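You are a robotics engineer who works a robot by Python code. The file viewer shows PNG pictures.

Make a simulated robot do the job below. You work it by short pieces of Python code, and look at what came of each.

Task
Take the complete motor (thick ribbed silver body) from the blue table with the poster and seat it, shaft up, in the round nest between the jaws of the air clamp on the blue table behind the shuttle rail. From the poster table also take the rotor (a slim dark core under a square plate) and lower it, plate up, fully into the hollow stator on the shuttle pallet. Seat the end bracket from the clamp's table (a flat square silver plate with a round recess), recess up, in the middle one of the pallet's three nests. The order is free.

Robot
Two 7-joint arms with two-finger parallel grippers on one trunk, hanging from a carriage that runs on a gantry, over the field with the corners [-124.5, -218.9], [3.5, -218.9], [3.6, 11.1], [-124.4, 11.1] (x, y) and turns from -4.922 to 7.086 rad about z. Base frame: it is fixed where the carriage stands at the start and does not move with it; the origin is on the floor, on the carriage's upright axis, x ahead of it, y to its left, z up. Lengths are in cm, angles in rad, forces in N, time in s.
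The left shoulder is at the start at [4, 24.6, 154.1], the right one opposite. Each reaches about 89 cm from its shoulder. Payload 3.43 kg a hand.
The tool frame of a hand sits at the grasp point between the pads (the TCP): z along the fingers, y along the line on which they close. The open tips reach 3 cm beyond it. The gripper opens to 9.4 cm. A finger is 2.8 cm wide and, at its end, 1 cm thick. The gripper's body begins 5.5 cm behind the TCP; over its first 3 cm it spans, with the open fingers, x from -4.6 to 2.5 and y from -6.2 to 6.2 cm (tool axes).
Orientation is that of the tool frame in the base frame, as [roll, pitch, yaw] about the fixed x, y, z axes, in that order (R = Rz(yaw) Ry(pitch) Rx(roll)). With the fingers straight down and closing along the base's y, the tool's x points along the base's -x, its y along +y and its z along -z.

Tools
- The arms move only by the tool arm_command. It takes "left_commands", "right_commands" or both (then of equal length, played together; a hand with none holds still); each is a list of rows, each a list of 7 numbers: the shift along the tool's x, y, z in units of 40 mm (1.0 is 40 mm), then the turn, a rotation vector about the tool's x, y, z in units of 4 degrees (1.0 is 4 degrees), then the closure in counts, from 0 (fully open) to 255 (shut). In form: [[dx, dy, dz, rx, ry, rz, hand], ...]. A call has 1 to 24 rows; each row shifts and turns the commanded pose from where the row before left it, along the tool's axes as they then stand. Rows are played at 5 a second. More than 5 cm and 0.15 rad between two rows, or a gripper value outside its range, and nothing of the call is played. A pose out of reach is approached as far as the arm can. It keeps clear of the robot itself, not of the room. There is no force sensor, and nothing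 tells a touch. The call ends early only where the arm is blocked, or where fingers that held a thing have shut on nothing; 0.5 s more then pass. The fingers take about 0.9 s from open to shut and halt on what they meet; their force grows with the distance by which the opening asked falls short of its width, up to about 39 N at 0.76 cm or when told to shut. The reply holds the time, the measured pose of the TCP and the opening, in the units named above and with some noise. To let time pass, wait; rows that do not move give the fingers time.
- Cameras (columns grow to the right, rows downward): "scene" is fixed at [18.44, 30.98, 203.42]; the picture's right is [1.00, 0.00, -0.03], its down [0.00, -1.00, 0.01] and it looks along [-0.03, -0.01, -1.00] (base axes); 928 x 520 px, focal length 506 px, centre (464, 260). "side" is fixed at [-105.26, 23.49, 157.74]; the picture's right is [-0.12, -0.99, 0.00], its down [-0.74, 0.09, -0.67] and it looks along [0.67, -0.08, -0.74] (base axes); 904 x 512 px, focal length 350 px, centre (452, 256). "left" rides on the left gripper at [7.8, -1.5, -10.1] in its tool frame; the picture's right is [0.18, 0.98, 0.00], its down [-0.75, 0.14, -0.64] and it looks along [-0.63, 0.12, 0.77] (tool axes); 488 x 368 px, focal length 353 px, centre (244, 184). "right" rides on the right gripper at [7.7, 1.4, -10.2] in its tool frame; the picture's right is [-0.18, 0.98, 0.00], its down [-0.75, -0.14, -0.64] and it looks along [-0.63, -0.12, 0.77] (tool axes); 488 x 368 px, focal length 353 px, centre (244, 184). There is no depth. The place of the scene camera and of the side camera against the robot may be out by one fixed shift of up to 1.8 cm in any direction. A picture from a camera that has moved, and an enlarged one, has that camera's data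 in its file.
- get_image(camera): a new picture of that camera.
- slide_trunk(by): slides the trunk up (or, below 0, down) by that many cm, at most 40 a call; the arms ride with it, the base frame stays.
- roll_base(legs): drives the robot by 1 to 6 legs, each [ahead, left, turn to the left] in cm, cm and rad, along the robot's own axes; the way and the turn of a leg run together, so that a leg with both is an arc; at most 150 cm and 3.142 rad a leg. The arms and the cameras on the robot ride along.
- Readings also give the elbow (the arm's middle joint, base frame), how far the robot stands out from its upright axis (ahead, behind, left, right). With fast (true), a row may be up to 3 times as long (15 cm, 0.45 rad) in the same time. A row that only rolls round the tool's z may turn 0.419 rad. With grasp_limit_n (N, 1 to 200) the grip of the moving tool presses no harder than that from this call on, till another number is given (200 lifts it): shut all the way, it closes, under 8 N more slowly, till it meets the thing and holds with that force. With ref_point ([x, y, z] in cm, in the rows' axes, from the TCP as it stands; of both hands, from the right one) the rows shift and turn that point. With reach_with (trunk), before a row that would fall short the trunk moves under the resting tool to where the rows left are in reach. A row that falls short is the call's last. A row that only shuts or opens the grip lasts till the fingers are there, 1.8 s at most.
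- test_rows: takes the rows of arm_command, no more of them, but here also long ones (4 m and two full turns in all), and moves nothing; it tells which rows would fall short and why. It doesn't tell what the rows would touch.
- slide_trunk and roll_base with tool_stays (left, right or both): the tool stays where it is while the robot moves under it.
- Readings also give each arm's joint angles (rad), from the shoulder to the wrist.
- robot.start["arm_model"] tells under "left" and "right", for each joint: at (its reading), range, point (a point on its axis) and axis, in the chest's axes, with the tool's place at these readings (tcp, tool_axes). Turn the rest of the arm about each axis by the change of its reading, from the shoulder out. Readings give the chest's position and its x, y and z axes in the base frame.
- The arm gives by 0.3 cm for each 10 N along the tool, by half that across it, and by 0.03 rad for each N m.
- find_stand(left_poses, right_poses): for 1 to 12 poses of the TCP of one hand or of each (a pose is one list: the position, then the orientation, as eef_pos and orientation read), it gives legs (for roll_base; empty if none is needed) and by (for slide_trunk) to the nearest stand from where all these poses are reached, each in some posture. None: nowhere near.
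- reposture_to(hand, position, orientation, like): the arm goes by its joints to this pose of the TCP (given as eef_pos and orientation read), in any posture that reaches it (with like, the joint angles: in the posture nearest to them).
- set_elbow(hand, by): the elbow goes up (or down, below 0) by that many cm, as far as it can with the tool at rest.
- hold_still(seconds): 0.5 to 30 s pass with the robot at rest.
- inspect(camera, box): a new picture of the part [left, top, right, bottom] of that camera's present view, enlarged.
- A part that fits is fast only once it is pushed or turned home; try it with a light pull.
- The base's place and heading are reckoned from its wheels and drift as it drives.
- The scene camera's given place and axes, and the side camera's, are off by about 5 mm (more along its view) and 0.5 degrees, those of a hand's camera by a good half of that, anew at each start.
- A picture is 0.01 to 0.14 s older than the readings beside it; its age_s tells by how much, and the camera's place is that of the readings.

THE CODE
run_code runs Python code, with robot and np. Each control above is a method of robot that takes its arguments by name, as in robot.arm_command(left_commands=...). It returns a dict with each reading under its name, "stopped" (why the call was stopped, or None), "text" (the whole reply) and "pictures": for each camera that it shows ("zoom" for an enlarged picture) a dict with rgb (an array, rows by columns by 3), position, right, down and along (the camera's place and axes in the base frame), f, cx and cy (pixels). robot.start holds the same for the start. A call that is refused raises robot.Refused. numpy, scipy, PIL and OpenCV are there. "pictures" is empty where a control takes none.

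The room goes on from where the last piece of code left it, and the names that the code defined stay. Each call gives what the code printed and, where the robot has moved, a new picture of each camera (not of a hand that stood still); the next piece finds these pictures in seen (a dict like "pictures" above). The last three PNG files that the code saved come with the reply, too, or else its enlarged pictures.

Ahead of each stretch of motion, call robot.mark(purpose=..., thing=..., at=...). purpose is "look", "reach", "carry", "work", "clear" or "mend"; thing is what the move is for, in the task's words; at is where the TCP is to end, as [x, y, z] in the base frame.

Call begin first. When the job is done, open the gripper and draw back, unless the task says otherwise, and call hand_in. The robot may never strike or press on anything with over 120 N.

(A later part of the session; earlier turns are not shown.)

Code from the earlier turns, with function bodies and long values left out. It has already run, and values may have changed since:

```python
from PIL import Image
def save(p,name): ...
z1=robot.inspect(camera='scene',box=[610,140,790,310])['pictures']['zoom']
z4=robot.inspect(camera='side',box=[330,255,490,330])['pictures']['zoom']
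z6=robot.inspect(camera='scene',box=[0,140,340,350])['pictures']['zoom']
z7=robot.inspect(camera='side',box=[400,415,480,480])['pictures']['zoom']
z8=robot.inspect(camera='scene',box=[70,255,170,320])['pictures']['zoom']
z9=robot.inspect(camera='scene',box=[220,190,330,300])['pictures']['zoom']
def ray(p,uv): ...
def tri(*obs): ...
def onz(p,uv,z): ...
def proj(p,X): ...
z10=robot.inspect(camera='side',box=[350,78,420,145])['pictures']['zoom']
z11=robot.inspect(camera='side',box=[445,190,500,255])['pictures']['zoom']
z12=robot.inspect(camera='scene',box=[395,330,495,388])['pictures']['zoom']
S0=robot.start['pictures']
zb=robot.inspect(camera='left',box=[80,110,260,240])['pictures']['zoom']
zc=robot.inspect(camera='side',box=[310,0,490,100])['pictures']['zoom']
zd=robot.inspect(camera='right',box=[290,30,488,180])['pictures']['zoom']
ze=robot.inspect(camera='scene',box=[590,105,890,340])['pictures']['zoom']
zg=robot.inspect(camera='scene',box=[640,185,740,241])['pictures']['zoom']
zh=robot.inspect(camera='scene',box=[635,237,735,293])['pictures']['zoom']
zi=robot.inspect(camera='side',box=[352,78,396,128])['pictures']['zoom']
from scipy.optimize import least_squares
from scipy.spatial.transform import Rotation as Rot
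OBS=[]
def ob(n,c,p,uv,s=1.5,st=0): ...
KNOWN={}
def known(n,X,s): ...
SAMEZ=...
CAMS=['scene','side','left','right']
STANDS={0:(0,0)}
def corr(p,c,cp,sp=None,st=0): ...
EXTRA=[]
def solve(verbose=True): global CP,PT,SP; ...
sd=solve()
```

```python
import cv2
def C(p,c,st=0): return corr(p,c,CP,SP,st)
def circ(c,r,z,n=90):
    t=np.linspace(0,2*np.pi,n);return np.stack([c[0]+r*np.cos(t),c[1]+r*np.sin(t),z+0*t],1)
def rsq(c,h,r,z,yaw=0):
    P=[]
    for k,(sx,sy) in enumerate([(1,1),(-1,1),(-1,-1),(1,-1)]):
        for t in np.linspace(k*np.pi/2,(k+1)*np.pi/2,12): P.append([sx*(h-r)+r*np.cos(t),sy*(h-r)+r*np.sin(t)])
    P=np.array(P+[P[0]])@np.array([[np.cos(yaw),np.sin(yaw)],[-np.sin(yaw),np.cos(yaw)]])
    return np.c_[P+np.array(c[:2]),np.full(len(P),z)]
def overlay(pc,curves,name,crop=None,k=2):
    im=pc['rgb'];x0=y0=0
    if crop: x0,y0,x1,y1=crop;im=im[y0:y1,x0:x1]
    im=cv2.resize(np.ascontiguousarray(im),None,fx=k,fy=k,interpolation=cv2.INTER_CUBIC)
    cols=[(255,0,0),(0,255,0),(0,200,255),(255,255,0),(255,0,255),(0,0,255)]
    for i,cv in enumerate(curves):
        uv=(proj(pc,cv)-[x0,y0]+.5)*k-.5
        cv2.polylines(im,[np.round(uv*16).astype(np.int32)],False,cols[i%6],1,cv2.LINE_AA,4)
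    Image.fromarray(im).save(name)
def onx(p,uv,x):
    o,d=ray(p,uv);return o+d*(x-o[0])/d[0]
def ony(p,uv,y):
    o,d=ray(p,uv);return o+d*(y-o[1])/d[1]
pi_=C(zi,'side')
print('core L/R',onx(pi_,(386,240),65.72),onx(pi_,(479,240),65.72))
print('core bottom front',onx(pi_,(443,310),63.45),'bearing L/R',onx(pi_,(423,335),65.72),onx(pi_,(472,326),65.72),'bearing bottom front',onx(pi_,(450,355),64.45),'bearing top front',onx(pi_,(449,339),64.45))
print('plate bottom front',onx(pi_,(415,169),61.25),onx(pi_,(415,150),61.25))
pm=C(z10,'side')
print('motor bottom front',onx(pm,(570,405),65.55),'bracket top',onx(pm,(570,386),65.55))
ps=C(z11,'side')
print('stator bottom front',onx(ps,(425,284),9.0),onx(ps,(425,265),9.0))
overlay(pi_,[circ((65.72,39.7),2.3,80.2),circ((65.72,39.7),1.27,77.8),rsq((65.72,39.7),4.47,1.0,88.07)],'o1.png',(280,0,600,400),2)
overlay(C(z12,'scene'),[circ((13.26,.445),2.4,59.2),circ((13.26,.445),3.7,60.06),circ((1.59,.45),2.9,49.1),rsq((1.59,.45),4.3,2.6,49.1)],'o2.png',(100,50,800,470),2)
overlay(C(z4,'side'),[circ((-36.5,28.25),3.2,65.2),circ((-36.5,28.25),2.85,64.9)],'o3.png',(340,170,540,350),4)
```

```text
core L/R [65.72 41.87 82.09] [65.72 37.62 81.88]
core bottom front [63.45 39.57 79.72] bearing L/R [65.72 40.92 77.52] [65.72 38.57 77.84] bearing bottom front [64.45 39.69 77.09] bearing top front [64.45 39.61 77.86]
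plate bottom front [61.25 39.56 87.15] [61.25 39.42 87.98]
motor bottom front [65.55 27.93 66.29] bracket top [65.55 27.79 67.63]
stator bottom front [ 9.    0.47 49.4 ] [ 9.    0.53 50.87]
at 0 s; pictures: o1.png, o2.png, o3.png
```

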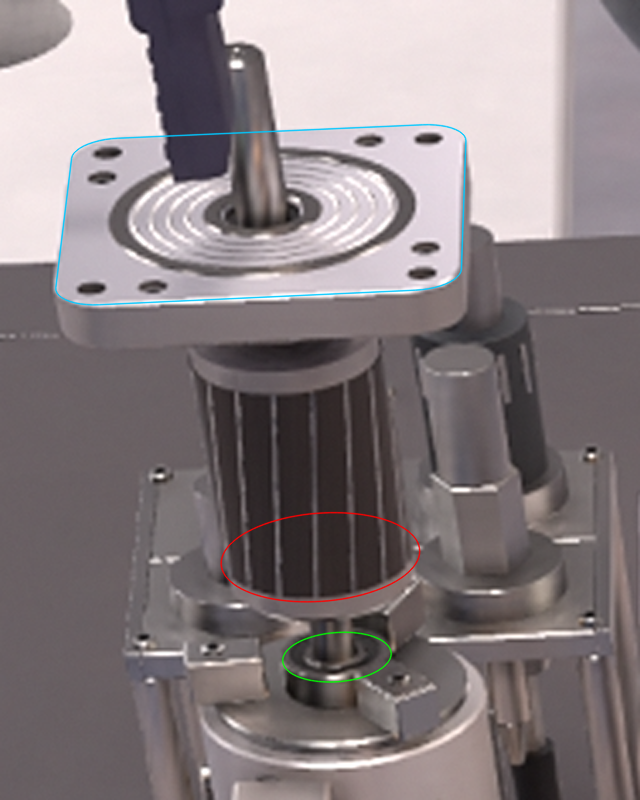

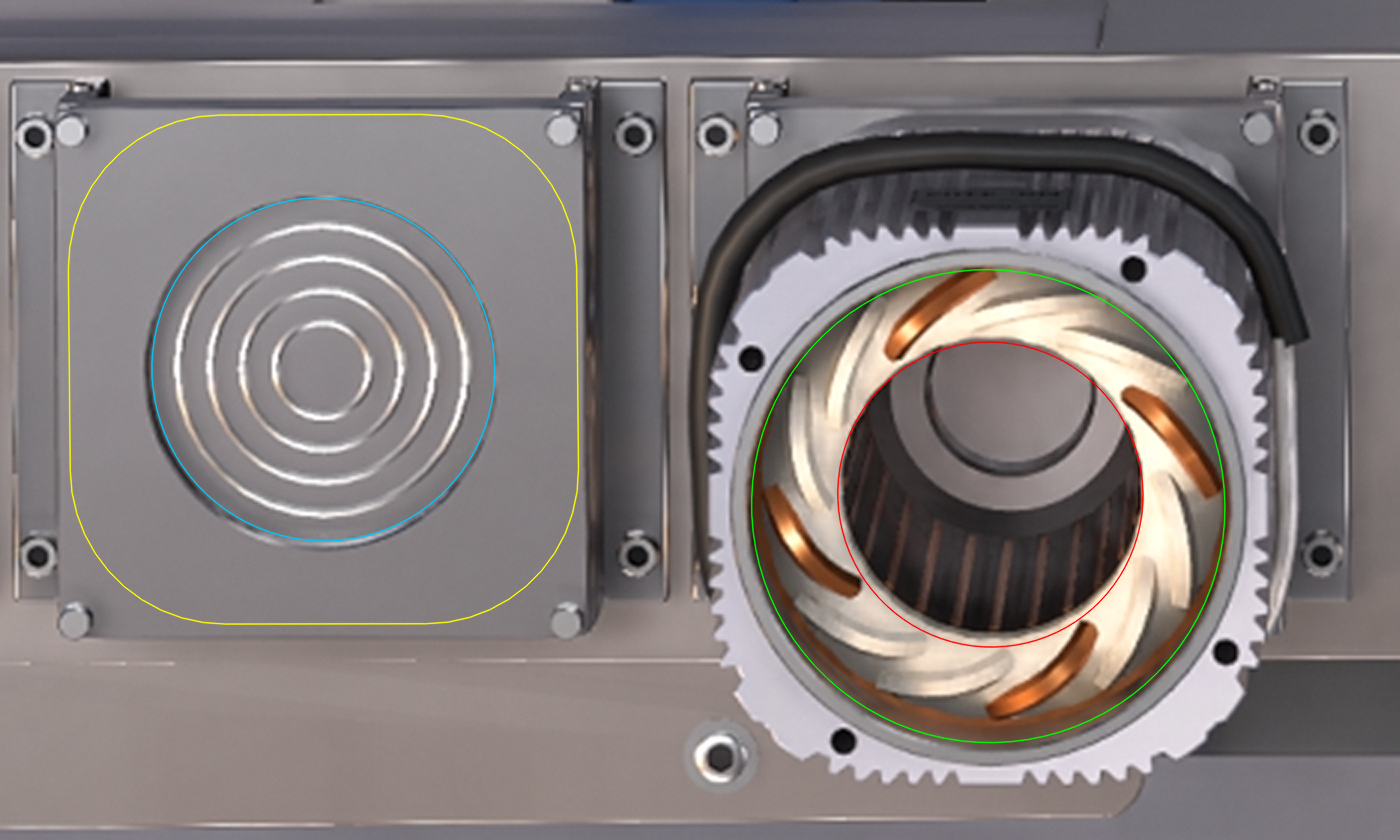

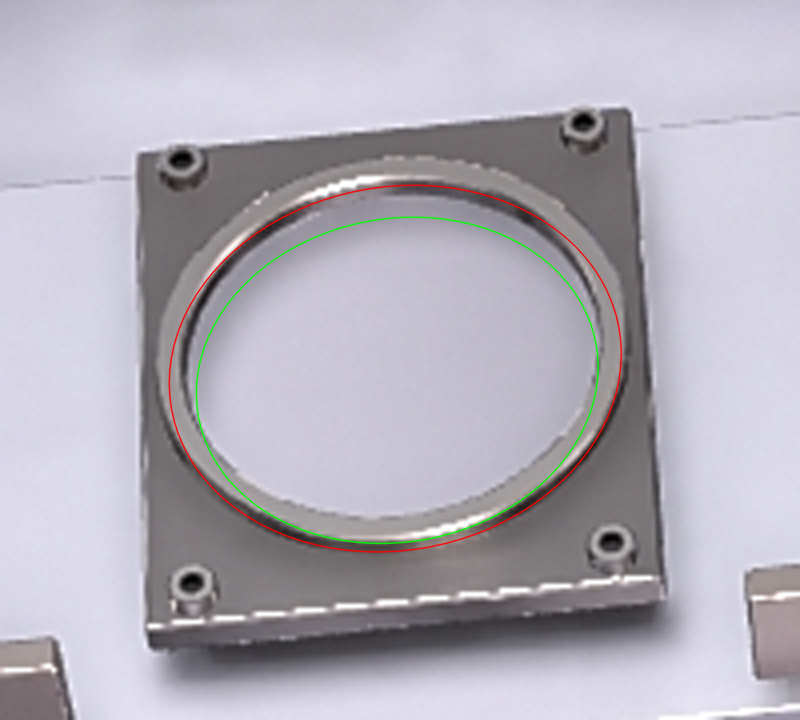

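```python
AM=robot.start['arm_model']
def fk(h,q):
    m=AM[h];R=np.eye(3);t=np.zeros(3);pts=[]
    for i in range(7):
        a=np.array(m['axis'][i],float);a/=np.linalg.norm(a);p=np.array(m['point'][i],float)
        pts.append(R@p+t)
        Ri=Rot.from_rotvec(a*(q[i]-m['at'][i])).as_matrix()
        t=R@(p-Ri@p)+t;R=R@Ri
    return R@np.array(m['tcp'])+t,R@np.array(m['tool_axes']).T,np.array(pts)
def Rz(a): return Rot.from_rotvec([0,0,a]).as_matrix()
def Rdown(a): return Rz(a)@np.diag([-1.,1,-1])   # a: world direction in which the hand camera looks
def ik(h,P,R,base,zc,q0=None):
    Rb=Rz(base[2]);o=np.array([base[0],base[1],zc]);Pc=Rb.T@(np.array(P)-o);Rc=Rb.T@R
    q0=np.array(AM[h]['at']) if q0 is None else np.array(q0);rg=np.array(AM[h]['range'])
    def f(q):
        p,r,_=fk(h,q);return np.r_[p-Pc,30*Rot.from_matrix(r.T@Rc).as_rotvec(),0.05*(q-q0)*[1,2,1,1,2,1,.2]]
    s=least_squares(f,np.clip(q0,rg[:,0]+.03,rg[:,1]-.03),bounds=(rg[:,0]+.02,rg[:,1]-.02))
    return s.x,round(np.linalg.norm(s.fun[:6]),2),Rb@fk(h,s.x)[2][3]+o
B1=(2.8,2,-0.3);B2=(0,-12,1.55);B3=(-21,-29,1.2)
for nm,h,P,a,b,zc in [('motor',"left",(69.8,28,81.2),0,B1,133),('lift','left',(48,24,91),0,B1,133),
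   ('pre clamp','left',(-22,28,91),np.pi/2,B2,133),('clamp','left',(-36.5,28.25,80.4),np.pi/2,B2,133),
   ('rotor','right',(65.7,39.7,91.3),np.pi/2,B2,133),('rotor up','right',(65.7,39.7,97),np.pi/2,B2,133),
   ('pre stator','right',(13.3,.45,78),np.pi/2,B3,120),('stator','right',(13.3,.45,64.2),np.pi/2,B3,120),
   ('bracket','left',(-81.7,22.5,67),np.pi/2,B3,118),('nest','left',(1.6,.45,52.6),0,B3,118)]:
    print(nm,*ik(h,P,Rdown(a),b,zc))
print(robot.find_stand(left_poses=[[69.8,28,81.2,np.pi,0,np.pi],[69.8,28,88,np.pi,0,np.pi]])['text'])
```

```text
motor [ 0.51  0.19  0.32  0.97 -0.01 -1.51 -0.05] 0.0 [ 34.02  25.71 105.6 ]
lift [-0.09 -0.06  0.32  2.07 -0.07 -1.97  0.04] 0.0 [13.47 23.41 98.99]
pre clamp [-0.06 -0.04 -0.    2.03 -0.11 -1.97  0.12] 0.0 [-23.06  -6.5   99.02]
clamp [-0.04 -0.02  0.36  1.72 -0.06 -1.67 -0.28] 0.0 [-24.83  -6.07  99.01]
rotor [ 0.71  0.48  0.49  0.76  0.12 -1.6  -0.81] 0.0 [ 42.01  12.4  112.5 ]
rotor up [ 0.71  0.49  0.47  0.91  0.13 -1.75 -0.81] 0.0 [ 42.25  12.33 112.63]
pre stator [-0.04  0.04 -0.13  2.01  0.1  -1.97 -0.32] 0.0 [  4.96 -33.05  86.04]
stator [-0.09  0.01 -0.12  1.67  0.11 -1.58 -0.37] 0.0 [  3.42 -34.28  85.98]
bracket [ 0.22  0.46  1.11  1.04 -0.01 -1.55 -0.78] 0.0 [-56.11  -2.9   89.87]
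nest [ 0.23 -0.26 -0.8   0.87  0.02 -1.21 -0.39] 0.0 [-28.93 -11.36  87.2 ]
legs: [[0.0, 0.0, -0.524]]
by: -40.0
at 0 s; pictures: scene, side
```

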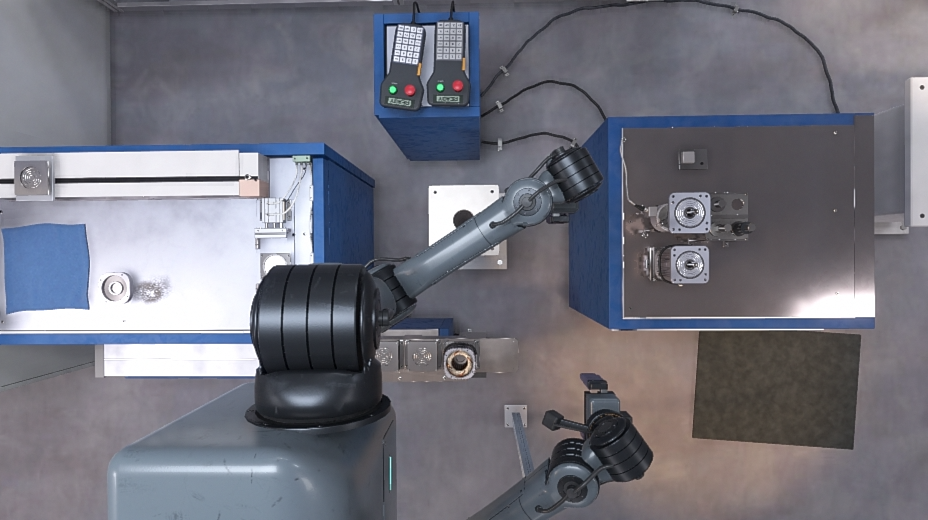

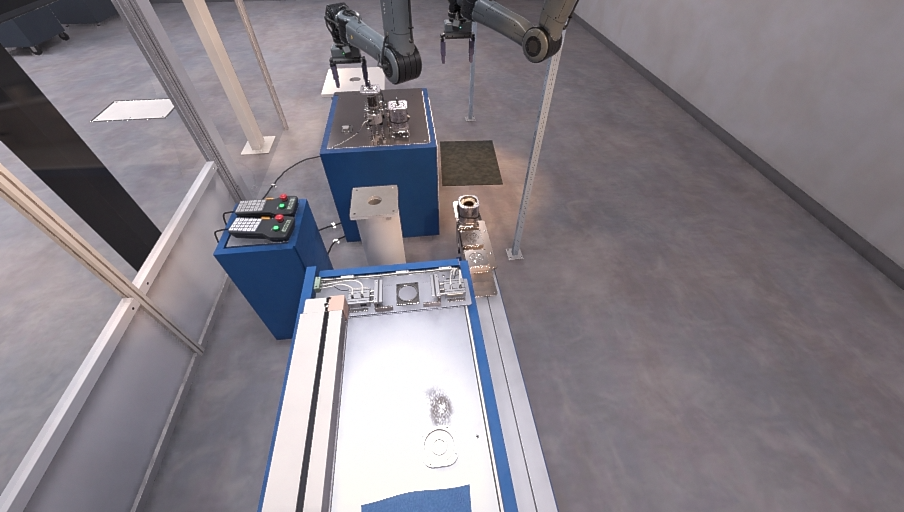

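```python
LAST=robot.start
def pose(h,r=None):
    r=r or LAST
    return np.array(r[h+'_eef_pos'],float),Rot.from_euler('xyz',r[h+'_orientation']).as_matrix()
GRIP={'left':0,'right':0}
def cnt(w): return float(np.clip(255*(1-w/9.4),0,255))
def path_rows(h,pts,R1=None,g=None,vmax=4.0,wmax=0.12,blend=3,nmin=3,turn=(0,1),start=None,n=None):
    P0,R0=start or pose(h);R1=R0 if R1 is None else R1
    W=[P0]+[np.array(p,float) for p in pts];Q=[W[0]]
    for i in range(1,len(W)-1):   # rounded corners
        a,b,c=W[i-1],W[i],W[i+1];la,lc=np.linalg.norm(a-b),np.linalg.norm(c-b)
        p=b+(a-b)/la*min(blend,la/2);q=b+(c-b)/lc*min(blend,lc/2)
        Q+=[(1-t)**2*p+2*t*(1-t)*b+t*t*q for t in np.linspace(0,1,15)]
    Q=np.array(Q+[W[-1]]);s=np.r_[0,np.cumsum(np.linalg.norm(np.diff(Q,axis=0),axis=1)+1e-9)]
    rv=Rot.from_matrix(R0.T@R1).as_rotvec()
    n=n or int(max(nmin,np.ceil(1.5*s[-1]/vmax),np.ceil(1.5*np.linalg.norm(rv)/wmax/(turn[1]-turn[0]))))
    t=np.arange(1,n+1)/n;u=3*t**2-2*t**3;g0=GRIP[h];g=g0 if g is None else g
    rows=[];P,R=P0,R0
    for ui in u:
        Pn=np.array([np.interp(ui*s[-1],s,Q[:,k]) for k in range(3)])
        Rn=R0@Rot.from_rotvec(rv*np.clip((ui-turn[0])/(turn[1]-turn[0]),0,1)).as_matrix()
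        rows.append([*(R.T@(Pn-P)/4),*(np.degrees(Rot.from_matrix(R.T@Rn).as_rotvec())/4),g0+(g-g0)*min(1,ui*1.3)]);P,R=Pn,Rn
    return [[float(v) for v in r] for r in rows]
def upd(r):
    global LAST
    LAST=r;print(r['text']);print('stopped:',r['stopped']);return r
def play(left=None,right=None,**kw):
    if left: kw['left_commands']=left
    if right: kw['right_commands']=right
    r=robot.arm_command(**kw)
    if left: GRIP['left']=left[-1][6]
    if right: GRIP['right']=right[-1][6]
    return upd(r)
def leg_to(x,y,th,frm=None):
    x0,y0,t0=frm or LAST['robot x, y, heading'];d=Rz(-t0)[:2,:2]@np.array([x-x0,y-y0]);w=th-t0
    if abs(w)>1e-3:
        V=np.array([[np.sin(w),-(1-np.cos(w))],[1-np.cos(w),np.sin(w)]])/w;d=np.linalg.solve(V,d)
    return [float(d[0]),float(d[1]),float(w)]
robot.mark(purpose='reach',thing='complete motor',at=[69.8,28.0,81.3])
upd(robot.roll_base(legs=[[2.2,0,-0.32]]))
if not LAST['stopped']:
    upd(robot.slide_trunk(by=-20))
    rows=path_rows('left',[(60,28.1,85.3),(66,28.0,85.3)],Rdown(0),cnt(4.2),turn=(0,.7))
    t=robot.test_rows(left_commands=rows);print(t['text'])
```

```text
time_s: 1.7
left_eef_pos: [47.57, 29.72, 105.11]
left_orientation: [-3.141, 0.001, 2.821]
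left_width: 9.39
left_joint angles: [-0.105, -0.075, 0.559, 1.901, -0.038, -1.772, -0.525]
left_elbow: [12.38, 21.24, 120.14]
right_eef_pos: [40.11, -9.85, 110.1]
right_orientation: [-3.141, -0.001, 2.82]
right_width: 9.39
right_joint angles: [0.157, -0.096, -0.691, 1.693, 0.091, -1.876, 0.611]
right_elbow: [7.26, -22.49, 121.34]
trunk travel left (down, up): [-69.4, 8.7]
robot x, y, heading: [2.17, -0.08, -0.321]
stands out: [44.5, 9.4, 48.9, 31.0]
chest position: [2.18, -0.27, 154.05]
chest axes: [[0.9491, -0.3149, 0.0001], [0.3149, 0.9491, -0.0001], [0.0, 0.0001, 1.0]]
stopped: None
time_s: 4.7
left_eef_pos: [47.55, 29.63, 85.3]
left_orientation: [-3.141, 0.001, 2.82]
left_width: 9.39
left_joint angles: [-0.105, -0.075, 0.559, 1.902, -0.038, -1.775, -0.525]
left_elbow: [12.89, 21.27, 99.98]
right_eef_pos: [40.15, -9.97, 90.28]
right_orientation: [-3.141, -0.001, 2.82]
right_width: 9.39
right_joint angles: [0.159, -0.096, -0.693, 1.695, 0.093, -1.878, 0.609]
right_elbow: [7.01, -22.09, 101.4]
trunk travel left (down, up): [-49.4, 28.7]
robot x, y, heading: [2.17, -0.08, -0.321]
stands out: [44.5, 9.4, 48.9, 31.0]
chest position: [2.2, -0.32, 134.1]
chest axes: [[0.949, -0.3153, 0.0], [0.3153, 0.949, 0.0], [0.0, 0.0, 1.0]]
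stopped: None
every row is in reach
at 5 s; pictures: scene, right, left, side
```

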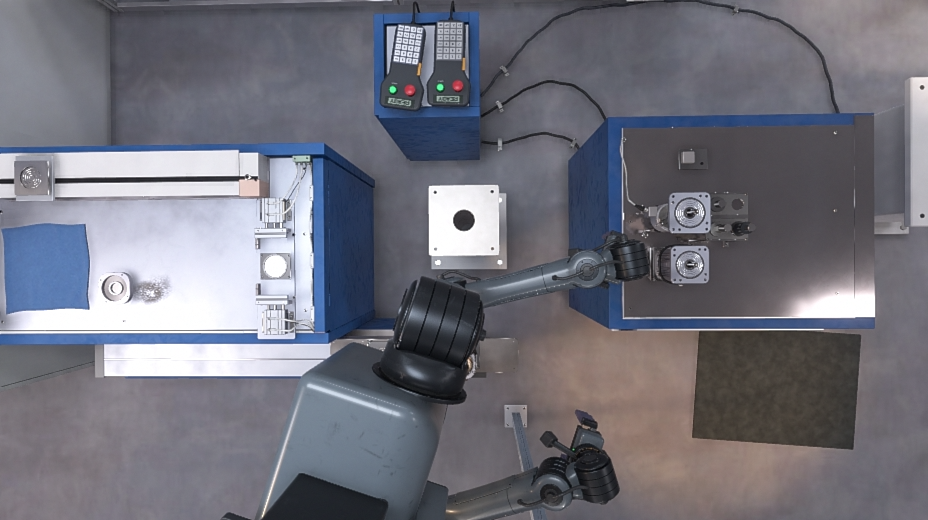

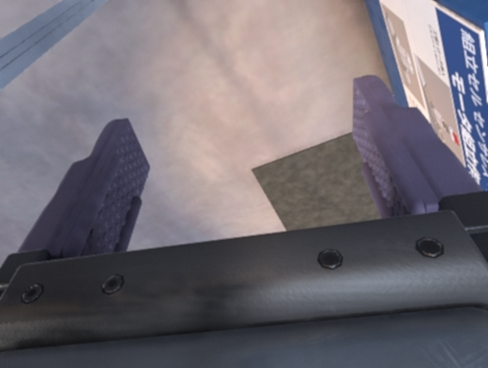

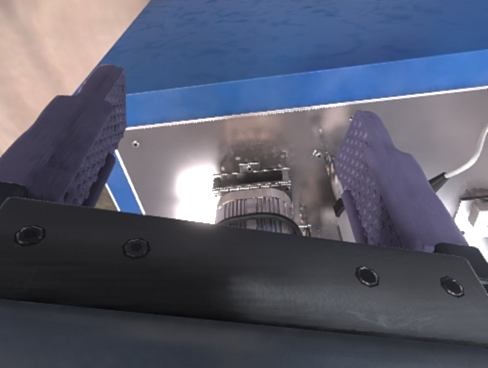

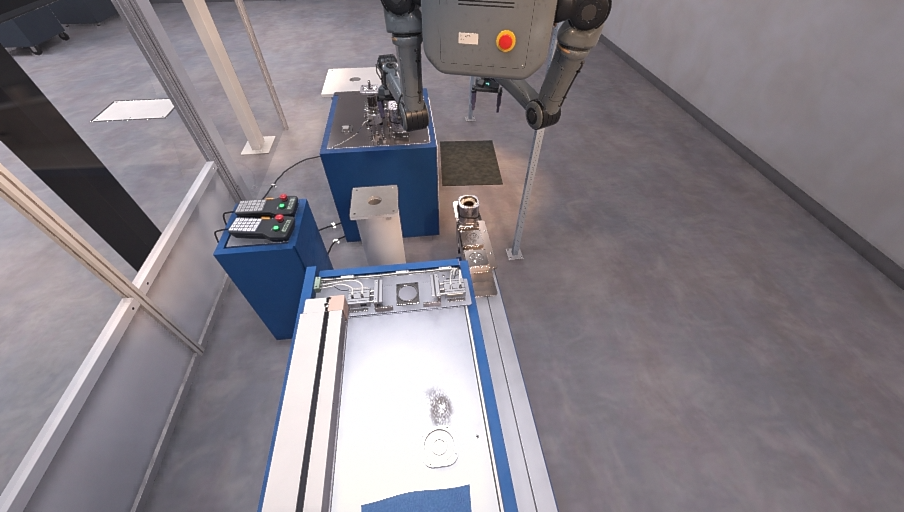

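```python
def Z(c,box):
    r=robot.inspect(camera=c,box=[int(round(b)) for b in box]);return r['pictures']['zoom']
y1=Z('scene',[225,238,325,294])
y2=Z('left',[115,85,345,230])
r=robot.get_image(camera='left');print(r['text'],list(r.keys()))
print({k:v for k,v in r['pictures']['left'].items() if k!='rgb'})
print({k:v for k,v in y2.items() if k!='rgb'})
```

```text
taken ['stopped', 'text', 'taken', 'pictures']
{'position': array([39.76, 30.58, 95.39]), 'right': array([0.13, 0.99, 0.  ]), 'down': array([ 0.76, -0.1 ,  0.64]), 'along': array([ 0.64, -0.09, -0.77]), 'f': 353.1, 'cx': 244.0, 'cy': 184.0, 'age_s': 0.031}
{'position': array([39.76, 30.58, 95.39]), 'right': array([0.13, 0.99, 0.  ]), 'down': array([ 0.76, -0.1 ,  0.64]), 'along': array([ 0.64, -0.09, -0.77]), 'f': 749.1, 'cx': 273.7, 'cy': 240.2, 'age_s': 0.031}
at 5 s; pictures: 029_zoom.png, 030_zoom.png
```

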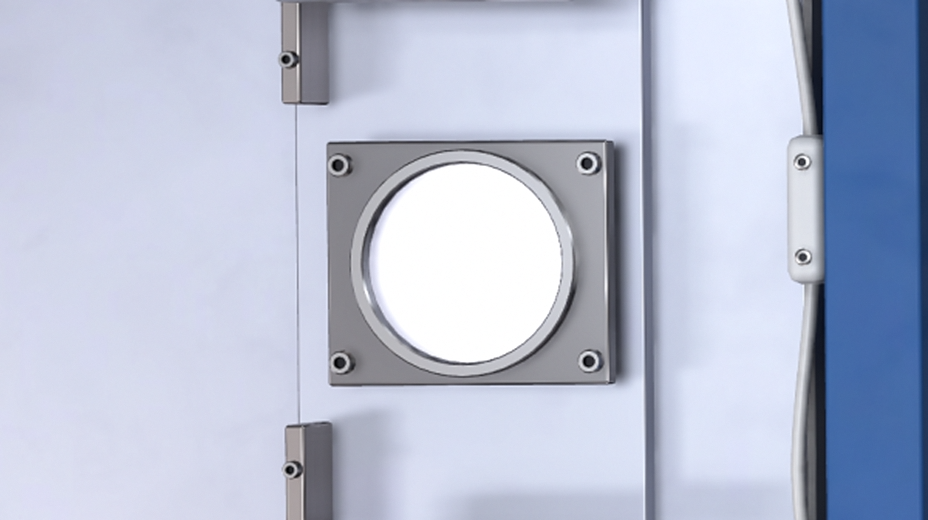

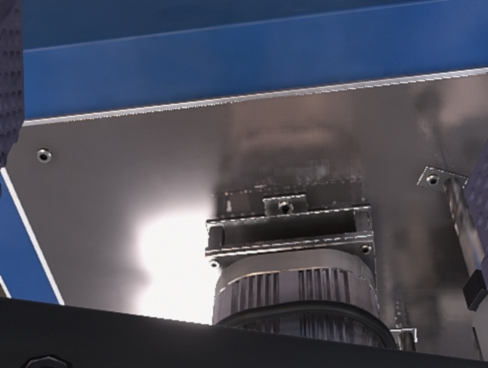

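```python
STANDS[1]=(2.2,-0.3)
ob('t2','left',y2,(44,156),st=1);ob('f1','left',y2,(286,208),st=1);ob('f2','left',y2,(433,180),st=1)
for n,a in [('n_mp',(338,165)),('n_pp',(588,163)),('n_mm',(339,363)),('n_pm',(589,361))]: ob(n,'scene',y1,a)
ob('n_pm','side',z4,(485.5,201));SAMEZ[-1].append('n_pm')
sd=solve();print(PT['m_top'])
play(left=rows)
y3=robot.get_image(camera='left')['pictures']['left']
y4=Z('left',[130,40,390,236])
```

```text
cost 14.261150173870043
scene [0.42 0.03 0.49] [0.93 0.46 1.66] 0.0019
side [-0.2   0.37 -0.09] [ 0.6  -0.37  1.42] 0.001
left [-0.29  0.1  -0.1 ] [ 0.08  0.28 -0.02] -0.0002
right [0.   0.13 0.  ] [ 0.06  0.06 -0.14] -0.0015
stand 1 [-0.01 -0.09] 0.0016 [0.23 0.47]
[69.85 28.04 81.34]
time_s: 6.9
left_eef_pos: [66.0, 27.8, 85.08]
left_orientation: [-3.139, 0.0, -3.138]
left_width: 4.21
left_joint angles: [0.384, 0.171, 0.36, 1.232, 0.215, -1.651, -0.29]
left_elbow: [29.91, 23.65, 104.38]
right_eef_pos: [40.14, -9.97, 90.23]
right_orientation: [-3.141, -0.001, 2.82]
right_width: 9.39
right_joint angles: [0.157, -0.096, -0.693, 1.691, 0.093, -1.874, 0.609]
right_elbow: [7.29, -22.36, 101.33]
left joints allow a turn about the tool's z of: [4.538, -5.76]
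trunk travel left (down, up): [-49.4, 28.7]
robot x, y, heading: [2.17, -0.08, -0.321]
stands out: [57.1, 9.4, 52.3, 31.0]
chest position: [1.99, -0.27, 134.23]
chest axes: [[0.949, -0.3153, -0.0001], [0.3153, 0.949, -0.0001], [0.0001, 0.0, 1.0]]
stopped: None
at 7 s; pictures: scene, left, side, 034_zoom.png
```

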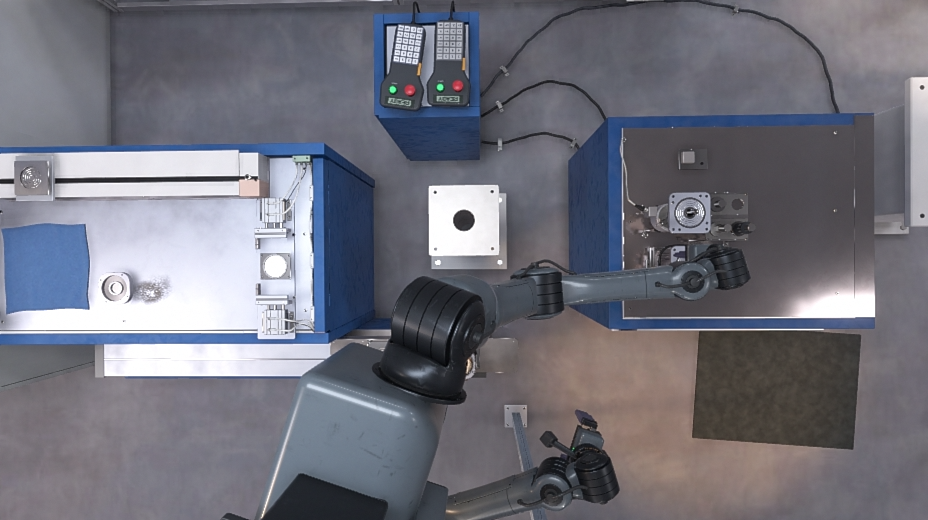

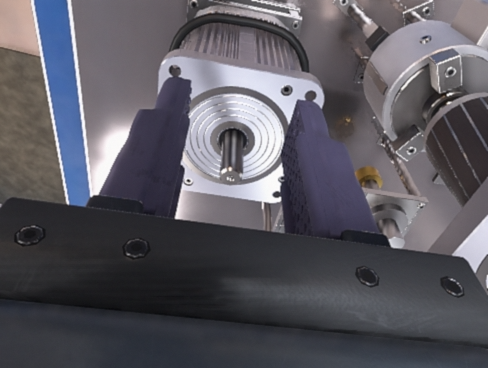

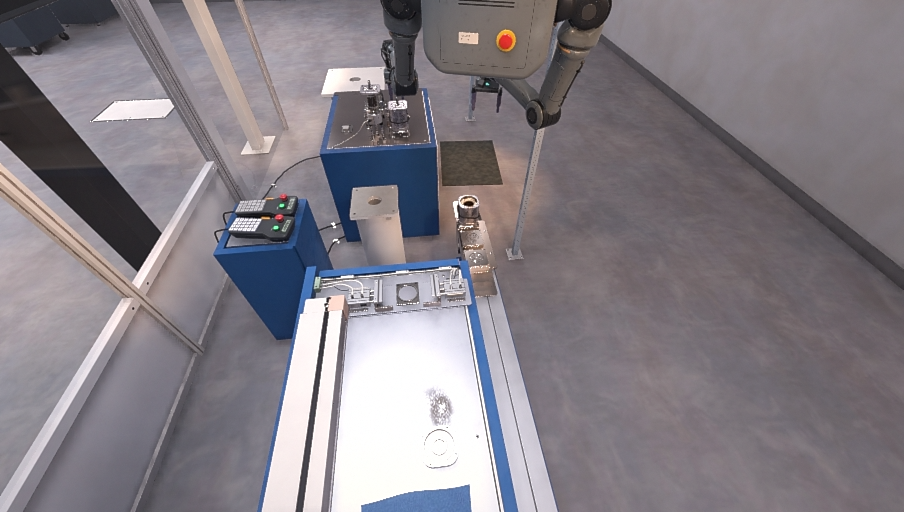

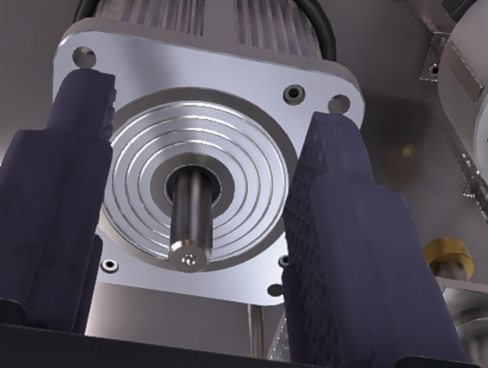

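```python
for n,a in [('m_mm',(84,58)),('m_mp',(339,105)),('m_pp',(276,290)),('m_s1',(294,94)),('m_top',(188,260))]: ob(n,'left',y4,a,2,1)
sd=solve();print(PT['m_top'],PT['m_mm'],PT['m_pp'])
def to_odo(X,st):
    s=SP[st];c0=np.array([*STANDS[st],0.]);return Rz(-s[2])@(np.array(X)-c0-[s[0],s[1],0])+c0
def to_world(X,st):
    s=SP[st];c0=np.array([*STANDS[st],0.]);return Rz(s[2])@(np.array(X)-c0)+c0+[s[0],s[1],0]
print('odo',to_odo(PT['m_top'],1))
def toolcam(p,h,r=None):
    pc=C(p,h,0);P,R=pose(h,r)
    return dict(pc,position=R.T@(pc['position']-P),right=R.T@pc['right'],down=R.T@pc['down'],along=R.T@pc['along'])
tc=toolcam(y4,'left');print(tc['position'], pose('left')[1].T@(y4['position']-pose('left')[0]))
print('tips',onz(tc,(113,75),3.0),onz(tc,(315,112),3.0))
tf=toolcam(y3,'left')
print('rail screws',[onx(tf,u,2.5) for u in [(30,235),(136,248),(367,276),(453,287)]])
print('shaft in tool',onz(tc,(188,260),85.08-PT['m_top'][2]))
y5=Z('side',[368,72,422,116])
y6=Z('left',[150,60,230,120]);y7=Z('left',[265,80,345,140])
```

```text
cost 14.76897477869232
scene [0.41 0.02 0.49] [0.89 0.44 1.72] 0.002
side [-0.19  0.37 -0.1 ] [ 0.6  -0.39  1.45] 0.0011
left [-0.27  0.12 -0.13] [ 0.05  0.24 -0.04] -0.0006
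right [ 0.03  0.14 -0.02] [ 0.07  0.03 -0.16] -0.0016
stand 1 [-0.03 -0.03] 0.0004 [0.2 0.4]
[69.73 28.02 81.41] [66.05 24.38 77.99] [73.32 31.66 77.99]
odo [69.77 28.03 81.41]
[  7.7   -1.26 -10.46] [  7.84  -1.33 -10.28]
tips [ 1.48 -2.25  3.  ] [1.45 2.22 3.  ]
rail screws [array([ 2.5 , -4.02, -6.37]), array([ 2.5 , -2.23, -6.39]), array([ 2.5 ,  2.14, -6.42]), array([ 2.5 ,  3.95, -6.44])]
shaft in tool [-3.8   0.2   3.67]
at 7 s; pictures: 036_zoom.png, 037_zoom.png, 038_zoom.png
```

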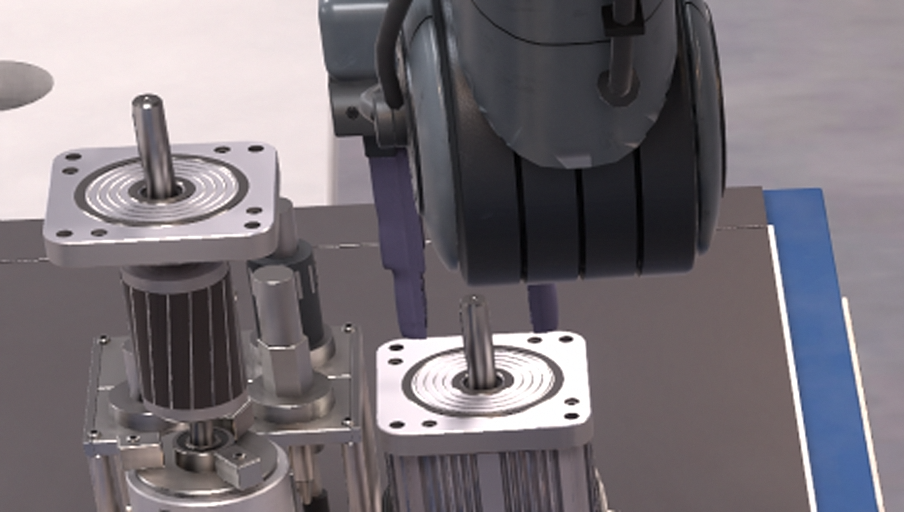

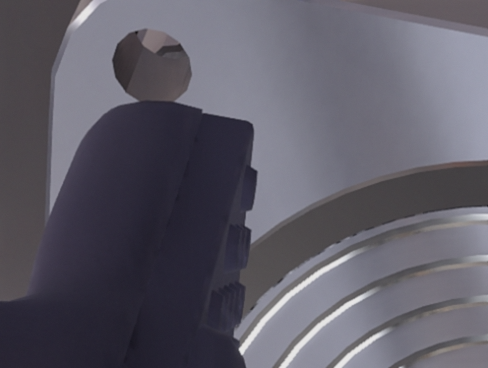

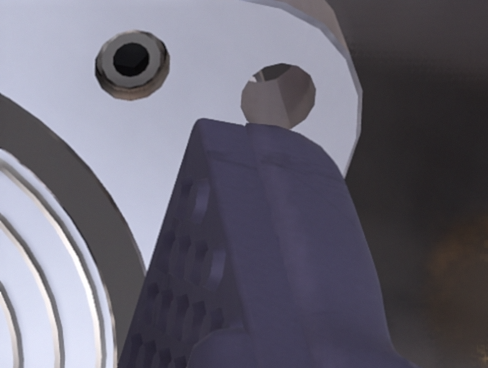

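```python
P,R=pose('left')
tgt=P+np.array([3.83,0.22,-3.85])
rows=path_rows('left',[P+[3.83,0.22,-1.5],tgt],Rdown(0),vmax=2.0,blend=2)
rows.append([0,0,0,0,0,0,255])
robot.mark(purpose='reach',thing='complete motor',at=[float(v) for v in tgt])
play(left=rows)
y8=Z('side',[368,84,432,140])
```

```text
time_s: 9.8
left_eef_pos: [69.83, 28.24, 81.3]
left_orientation: [3.14, 0.0, 3.141]
left_width: 1.16
left_joint angles: [0.541, 0.211, 0.368, 0.885, 0.18, -1.459, -0.278]
left_elbow: [34.79, 23.45, 107.52]
right_eef_pos: [40.19, -9.89, 90.13]
right_orientation: [-3.141, -0.001, 2.82]
right_width: 9.39
right_joint angles: [0.157, -0.096, -0.693, 1.691, 0.093, -1.874, 0.609]
right_elbow: [7.29, -22.36, 101.33]
left joints allow a turn about the tool's z of: [4.189, -5.585]
trunk travel left (down, up): [-49.4, 28.7]
robot x, y, heading: [2.17, -0.08, -0.321]
stands out: [60.6, 9.4, 53.8, 31.0]
chest position: [2.0, -0.32, 134.23]
chest axes: [[0.9489, -0.3154, 0.0002], [0.3154, 0.9489, -0.0005], [0.0, 0.0006, 1.0]]
stopped: None
at 10 s; pictures: scene, left, side, 040_zoom.png
```

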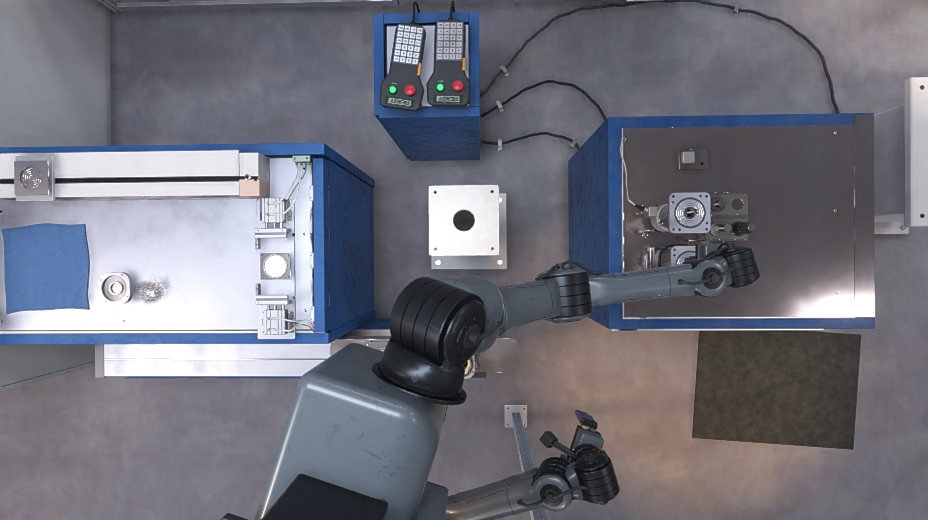

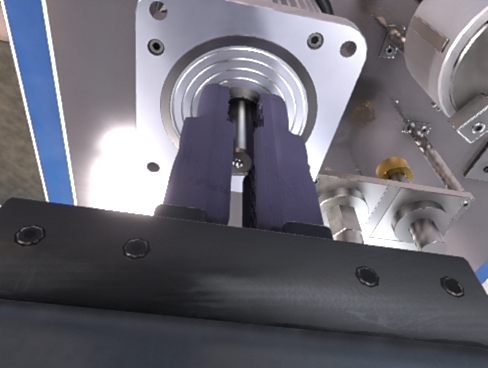

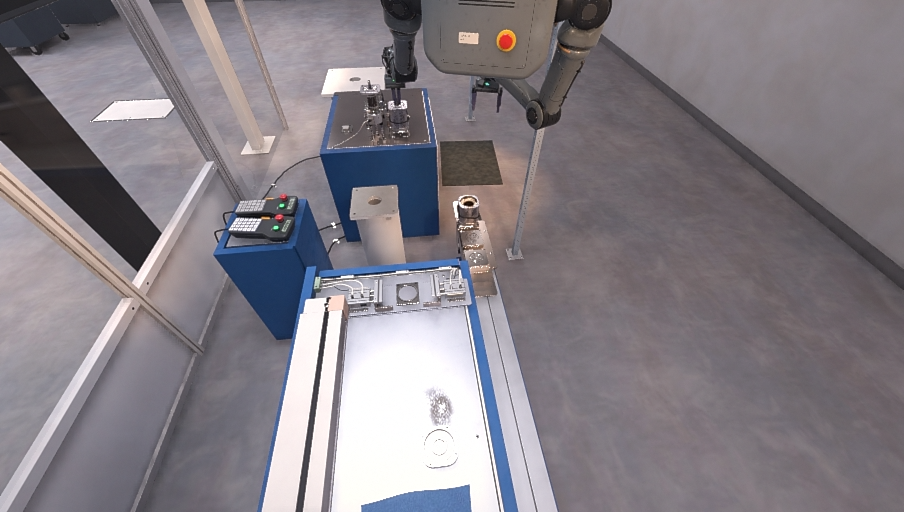

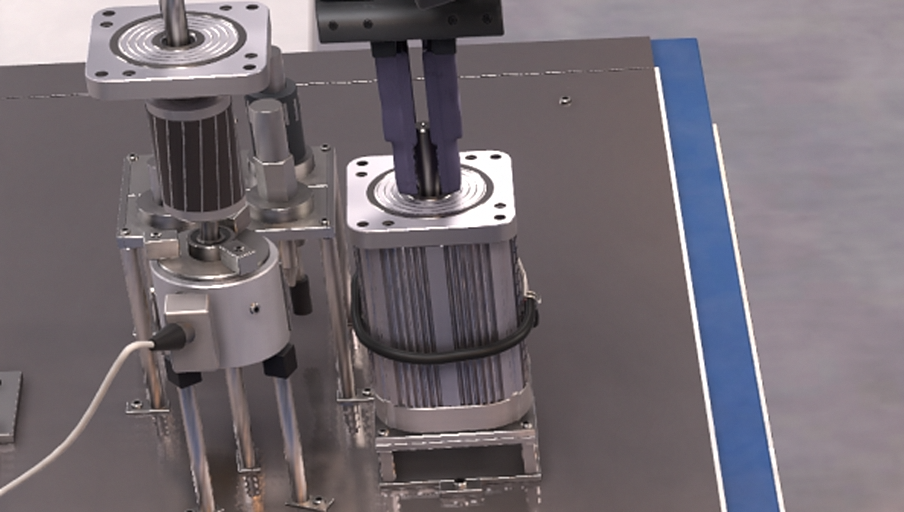

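```python
PL={'mm':(-3.64,-3.64,0),'mp':(-3.64,3.64,0),'pm':(3.64,-3.64,0),'pp':(3.64,3.64,0),'s1':(-3.7,2.3,0.02),'s2':(2.3,3.7,0.02),'s3':(3.7,-2.3,0.02),'s4':(-2.3,-3.7,0.02),'top':(0,0,3.43)}
def fitpose(obs,model,P0,R0,tilt=0.05):
    def f(x):
        R=Rot.from_rotvec(x[3:]).as_matrix()@R0
        return np.r_[np.concatenate([proj(pc,R@np.array(model[n])+x[:3])-uv for pc,n,uv in obs]),x[3:5]/tilt]
    s=least_squares(f,np.r_[P0,0,0,0]);sdv=np.sqrt(np.diag(np.linalg.inv(s.jac.T@s.jac)))
    print('pos',s.x[:3],'rot deg',np.degrees(s.x[3:]),'rms',round(float(np.sqrt(np.mean(s.fun[:-2]**2))),2),'sd',sdv[:3],np.degrees(sdv[3:]))
    return s.x[:3],Rot.from_rotvec(s.x[3:]).as_matrix()@R0
TCL={k:tf[k] for k in('position','right','down','along')}
TCL['position']=np.array([7.66,-1.24,-10.42])
def tcl(p): return dict(TCL,f=p['f'],cx=p['cx'],cy=p['cy'],rgb=p['rgb'])
g0=seen['left'];pc=tcl(g0)
fitpose([(pc,'mm',(158.5,10)),(pc,'s4',(155.5,46)),(pc,'s1',(315,40.5)),(pc,'mp',(348.5,48.5)),(pc,'pm',(153,166.5)),(pc,'top',(240,162))],PL,(0,0,3.3),Rdown(0))
robot.mark(purpose='carry',thing='complete motor',at=[-36.5,28.25,80.5])
P,R=pose('left')
play(left=path_rows('left',[P+[0,0,3.5]],n=5))
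g1=robot.get_image(camera='left')['pictures']['left']
y9=Z('side',[368,84,432,140])
```

```text
pos [ 0.05 -0.01  3.46] rot deg [1.08 0.65 0.57] rms 0.43 sd [0.03 0.02 0.06] [0.67 0.72 0.31]
time_s: 11.9
left_eef_pos: [69.86, 28.14, 84.84]
left_orientation: [3.137, 0.0, -3.139]
left_width: 0.0
left_joint angles: [0.517, 0.213, 0.346, 1.014, 0.194, -1.569, -0.276]
left_elbow: [34.04, 23.95, 106.93]
right_eef_pos: [40.14, -9.76, 90.26]
right_orientation: [-3.141, -0.001, 2.82]
right_width: 9.39
right_joint angles: [0.157, -0.096, -0.693, 1.691, 0.093, -1.874, 0.609]
right_elbow: [7.29, -22.36, 101.33]
left joints allow a turn about the tool's z of: [4.363, -5.585]
trunk travel left (down, up): [-49.4, 28.7]
robot x, y, heading: [2.17, -0.08, -0.321]
stands out: [60.7, 9.4, 53.8, 31.0]
chest position: [2.0, -0.27, 134.23]
chest axes: [[0.949, -0.3153, 0.0], [0.3153, 0.949, -0.0001], [0.0, 0.0001, 1.0]]
stopped in row 5 (left hand): the held thing left the tool; the commanded pose is now the measured one
stopped: stopped in row 5 (left hand): the held thing left the tool; the commanded pose is now the measured one
at 12 s; pictures: scene, left, side, 044_zoom.png
```

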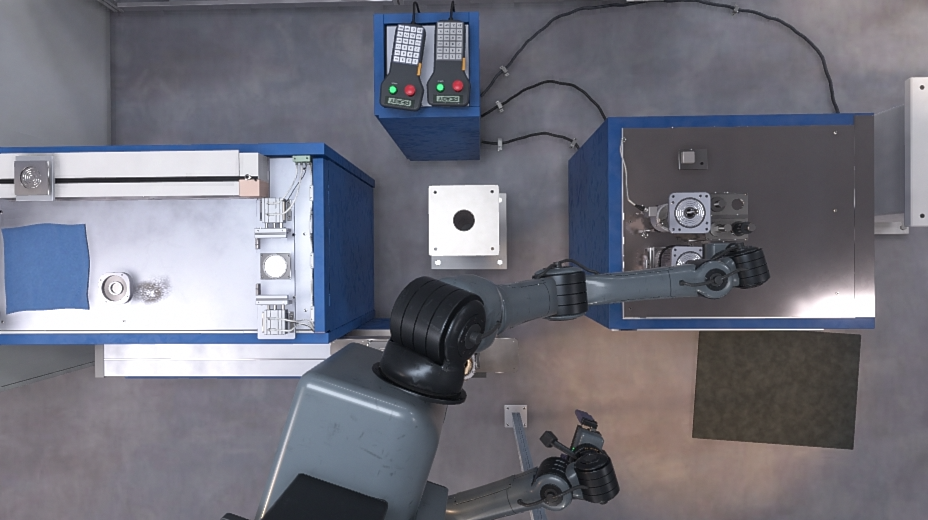

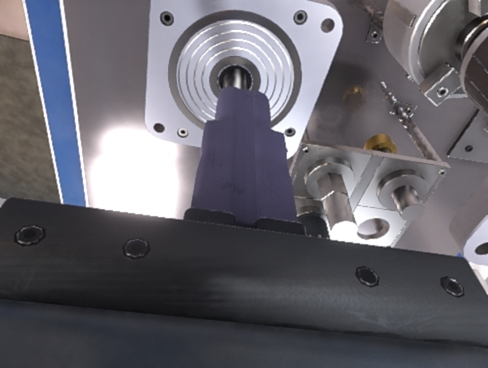

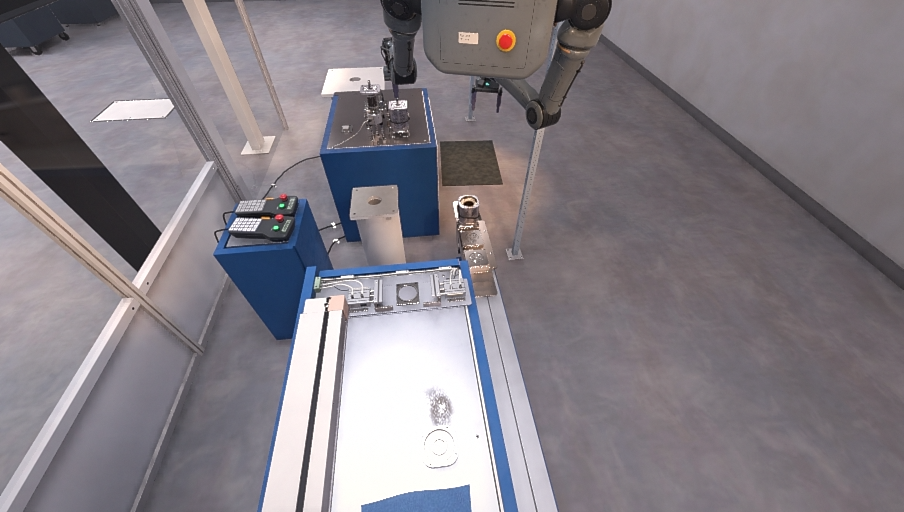

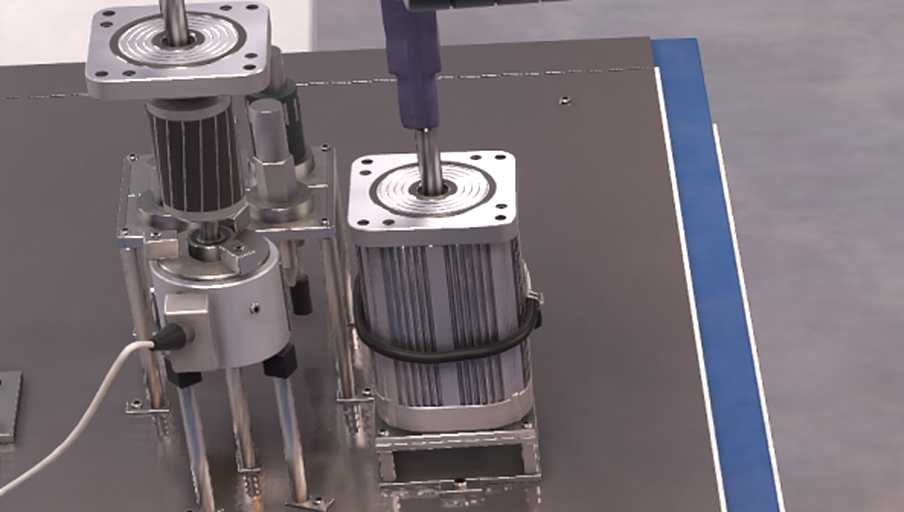

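```python
d=np.concatenate([y8['rgb'][120:500,320:570],y9['rgb'][120:500,320:570],np.clip(np.abs(y8['rgb'].astype(int)-y9['rgb'])*2,0,255).astype(np.uint8)[120:500,320:570]],1)
Image.fromarray(d).resize((1500,760),Image.BICUBIC).save('d.png')
w1=Z('scene',[530,400,640,460]);save(w1,'w1.png')
w2=Z('right',[0,90,200,290]);w3=Z('right',[320,60,488,230])
Image.fromarray(np.concatenate([w2['rgb'],w3['rgb']],1)).resize((1464,552),Image.BICUBIC).save('w2.png')
```

```text
at 12 s; pictures: d.png, w1.png, w2.png
```

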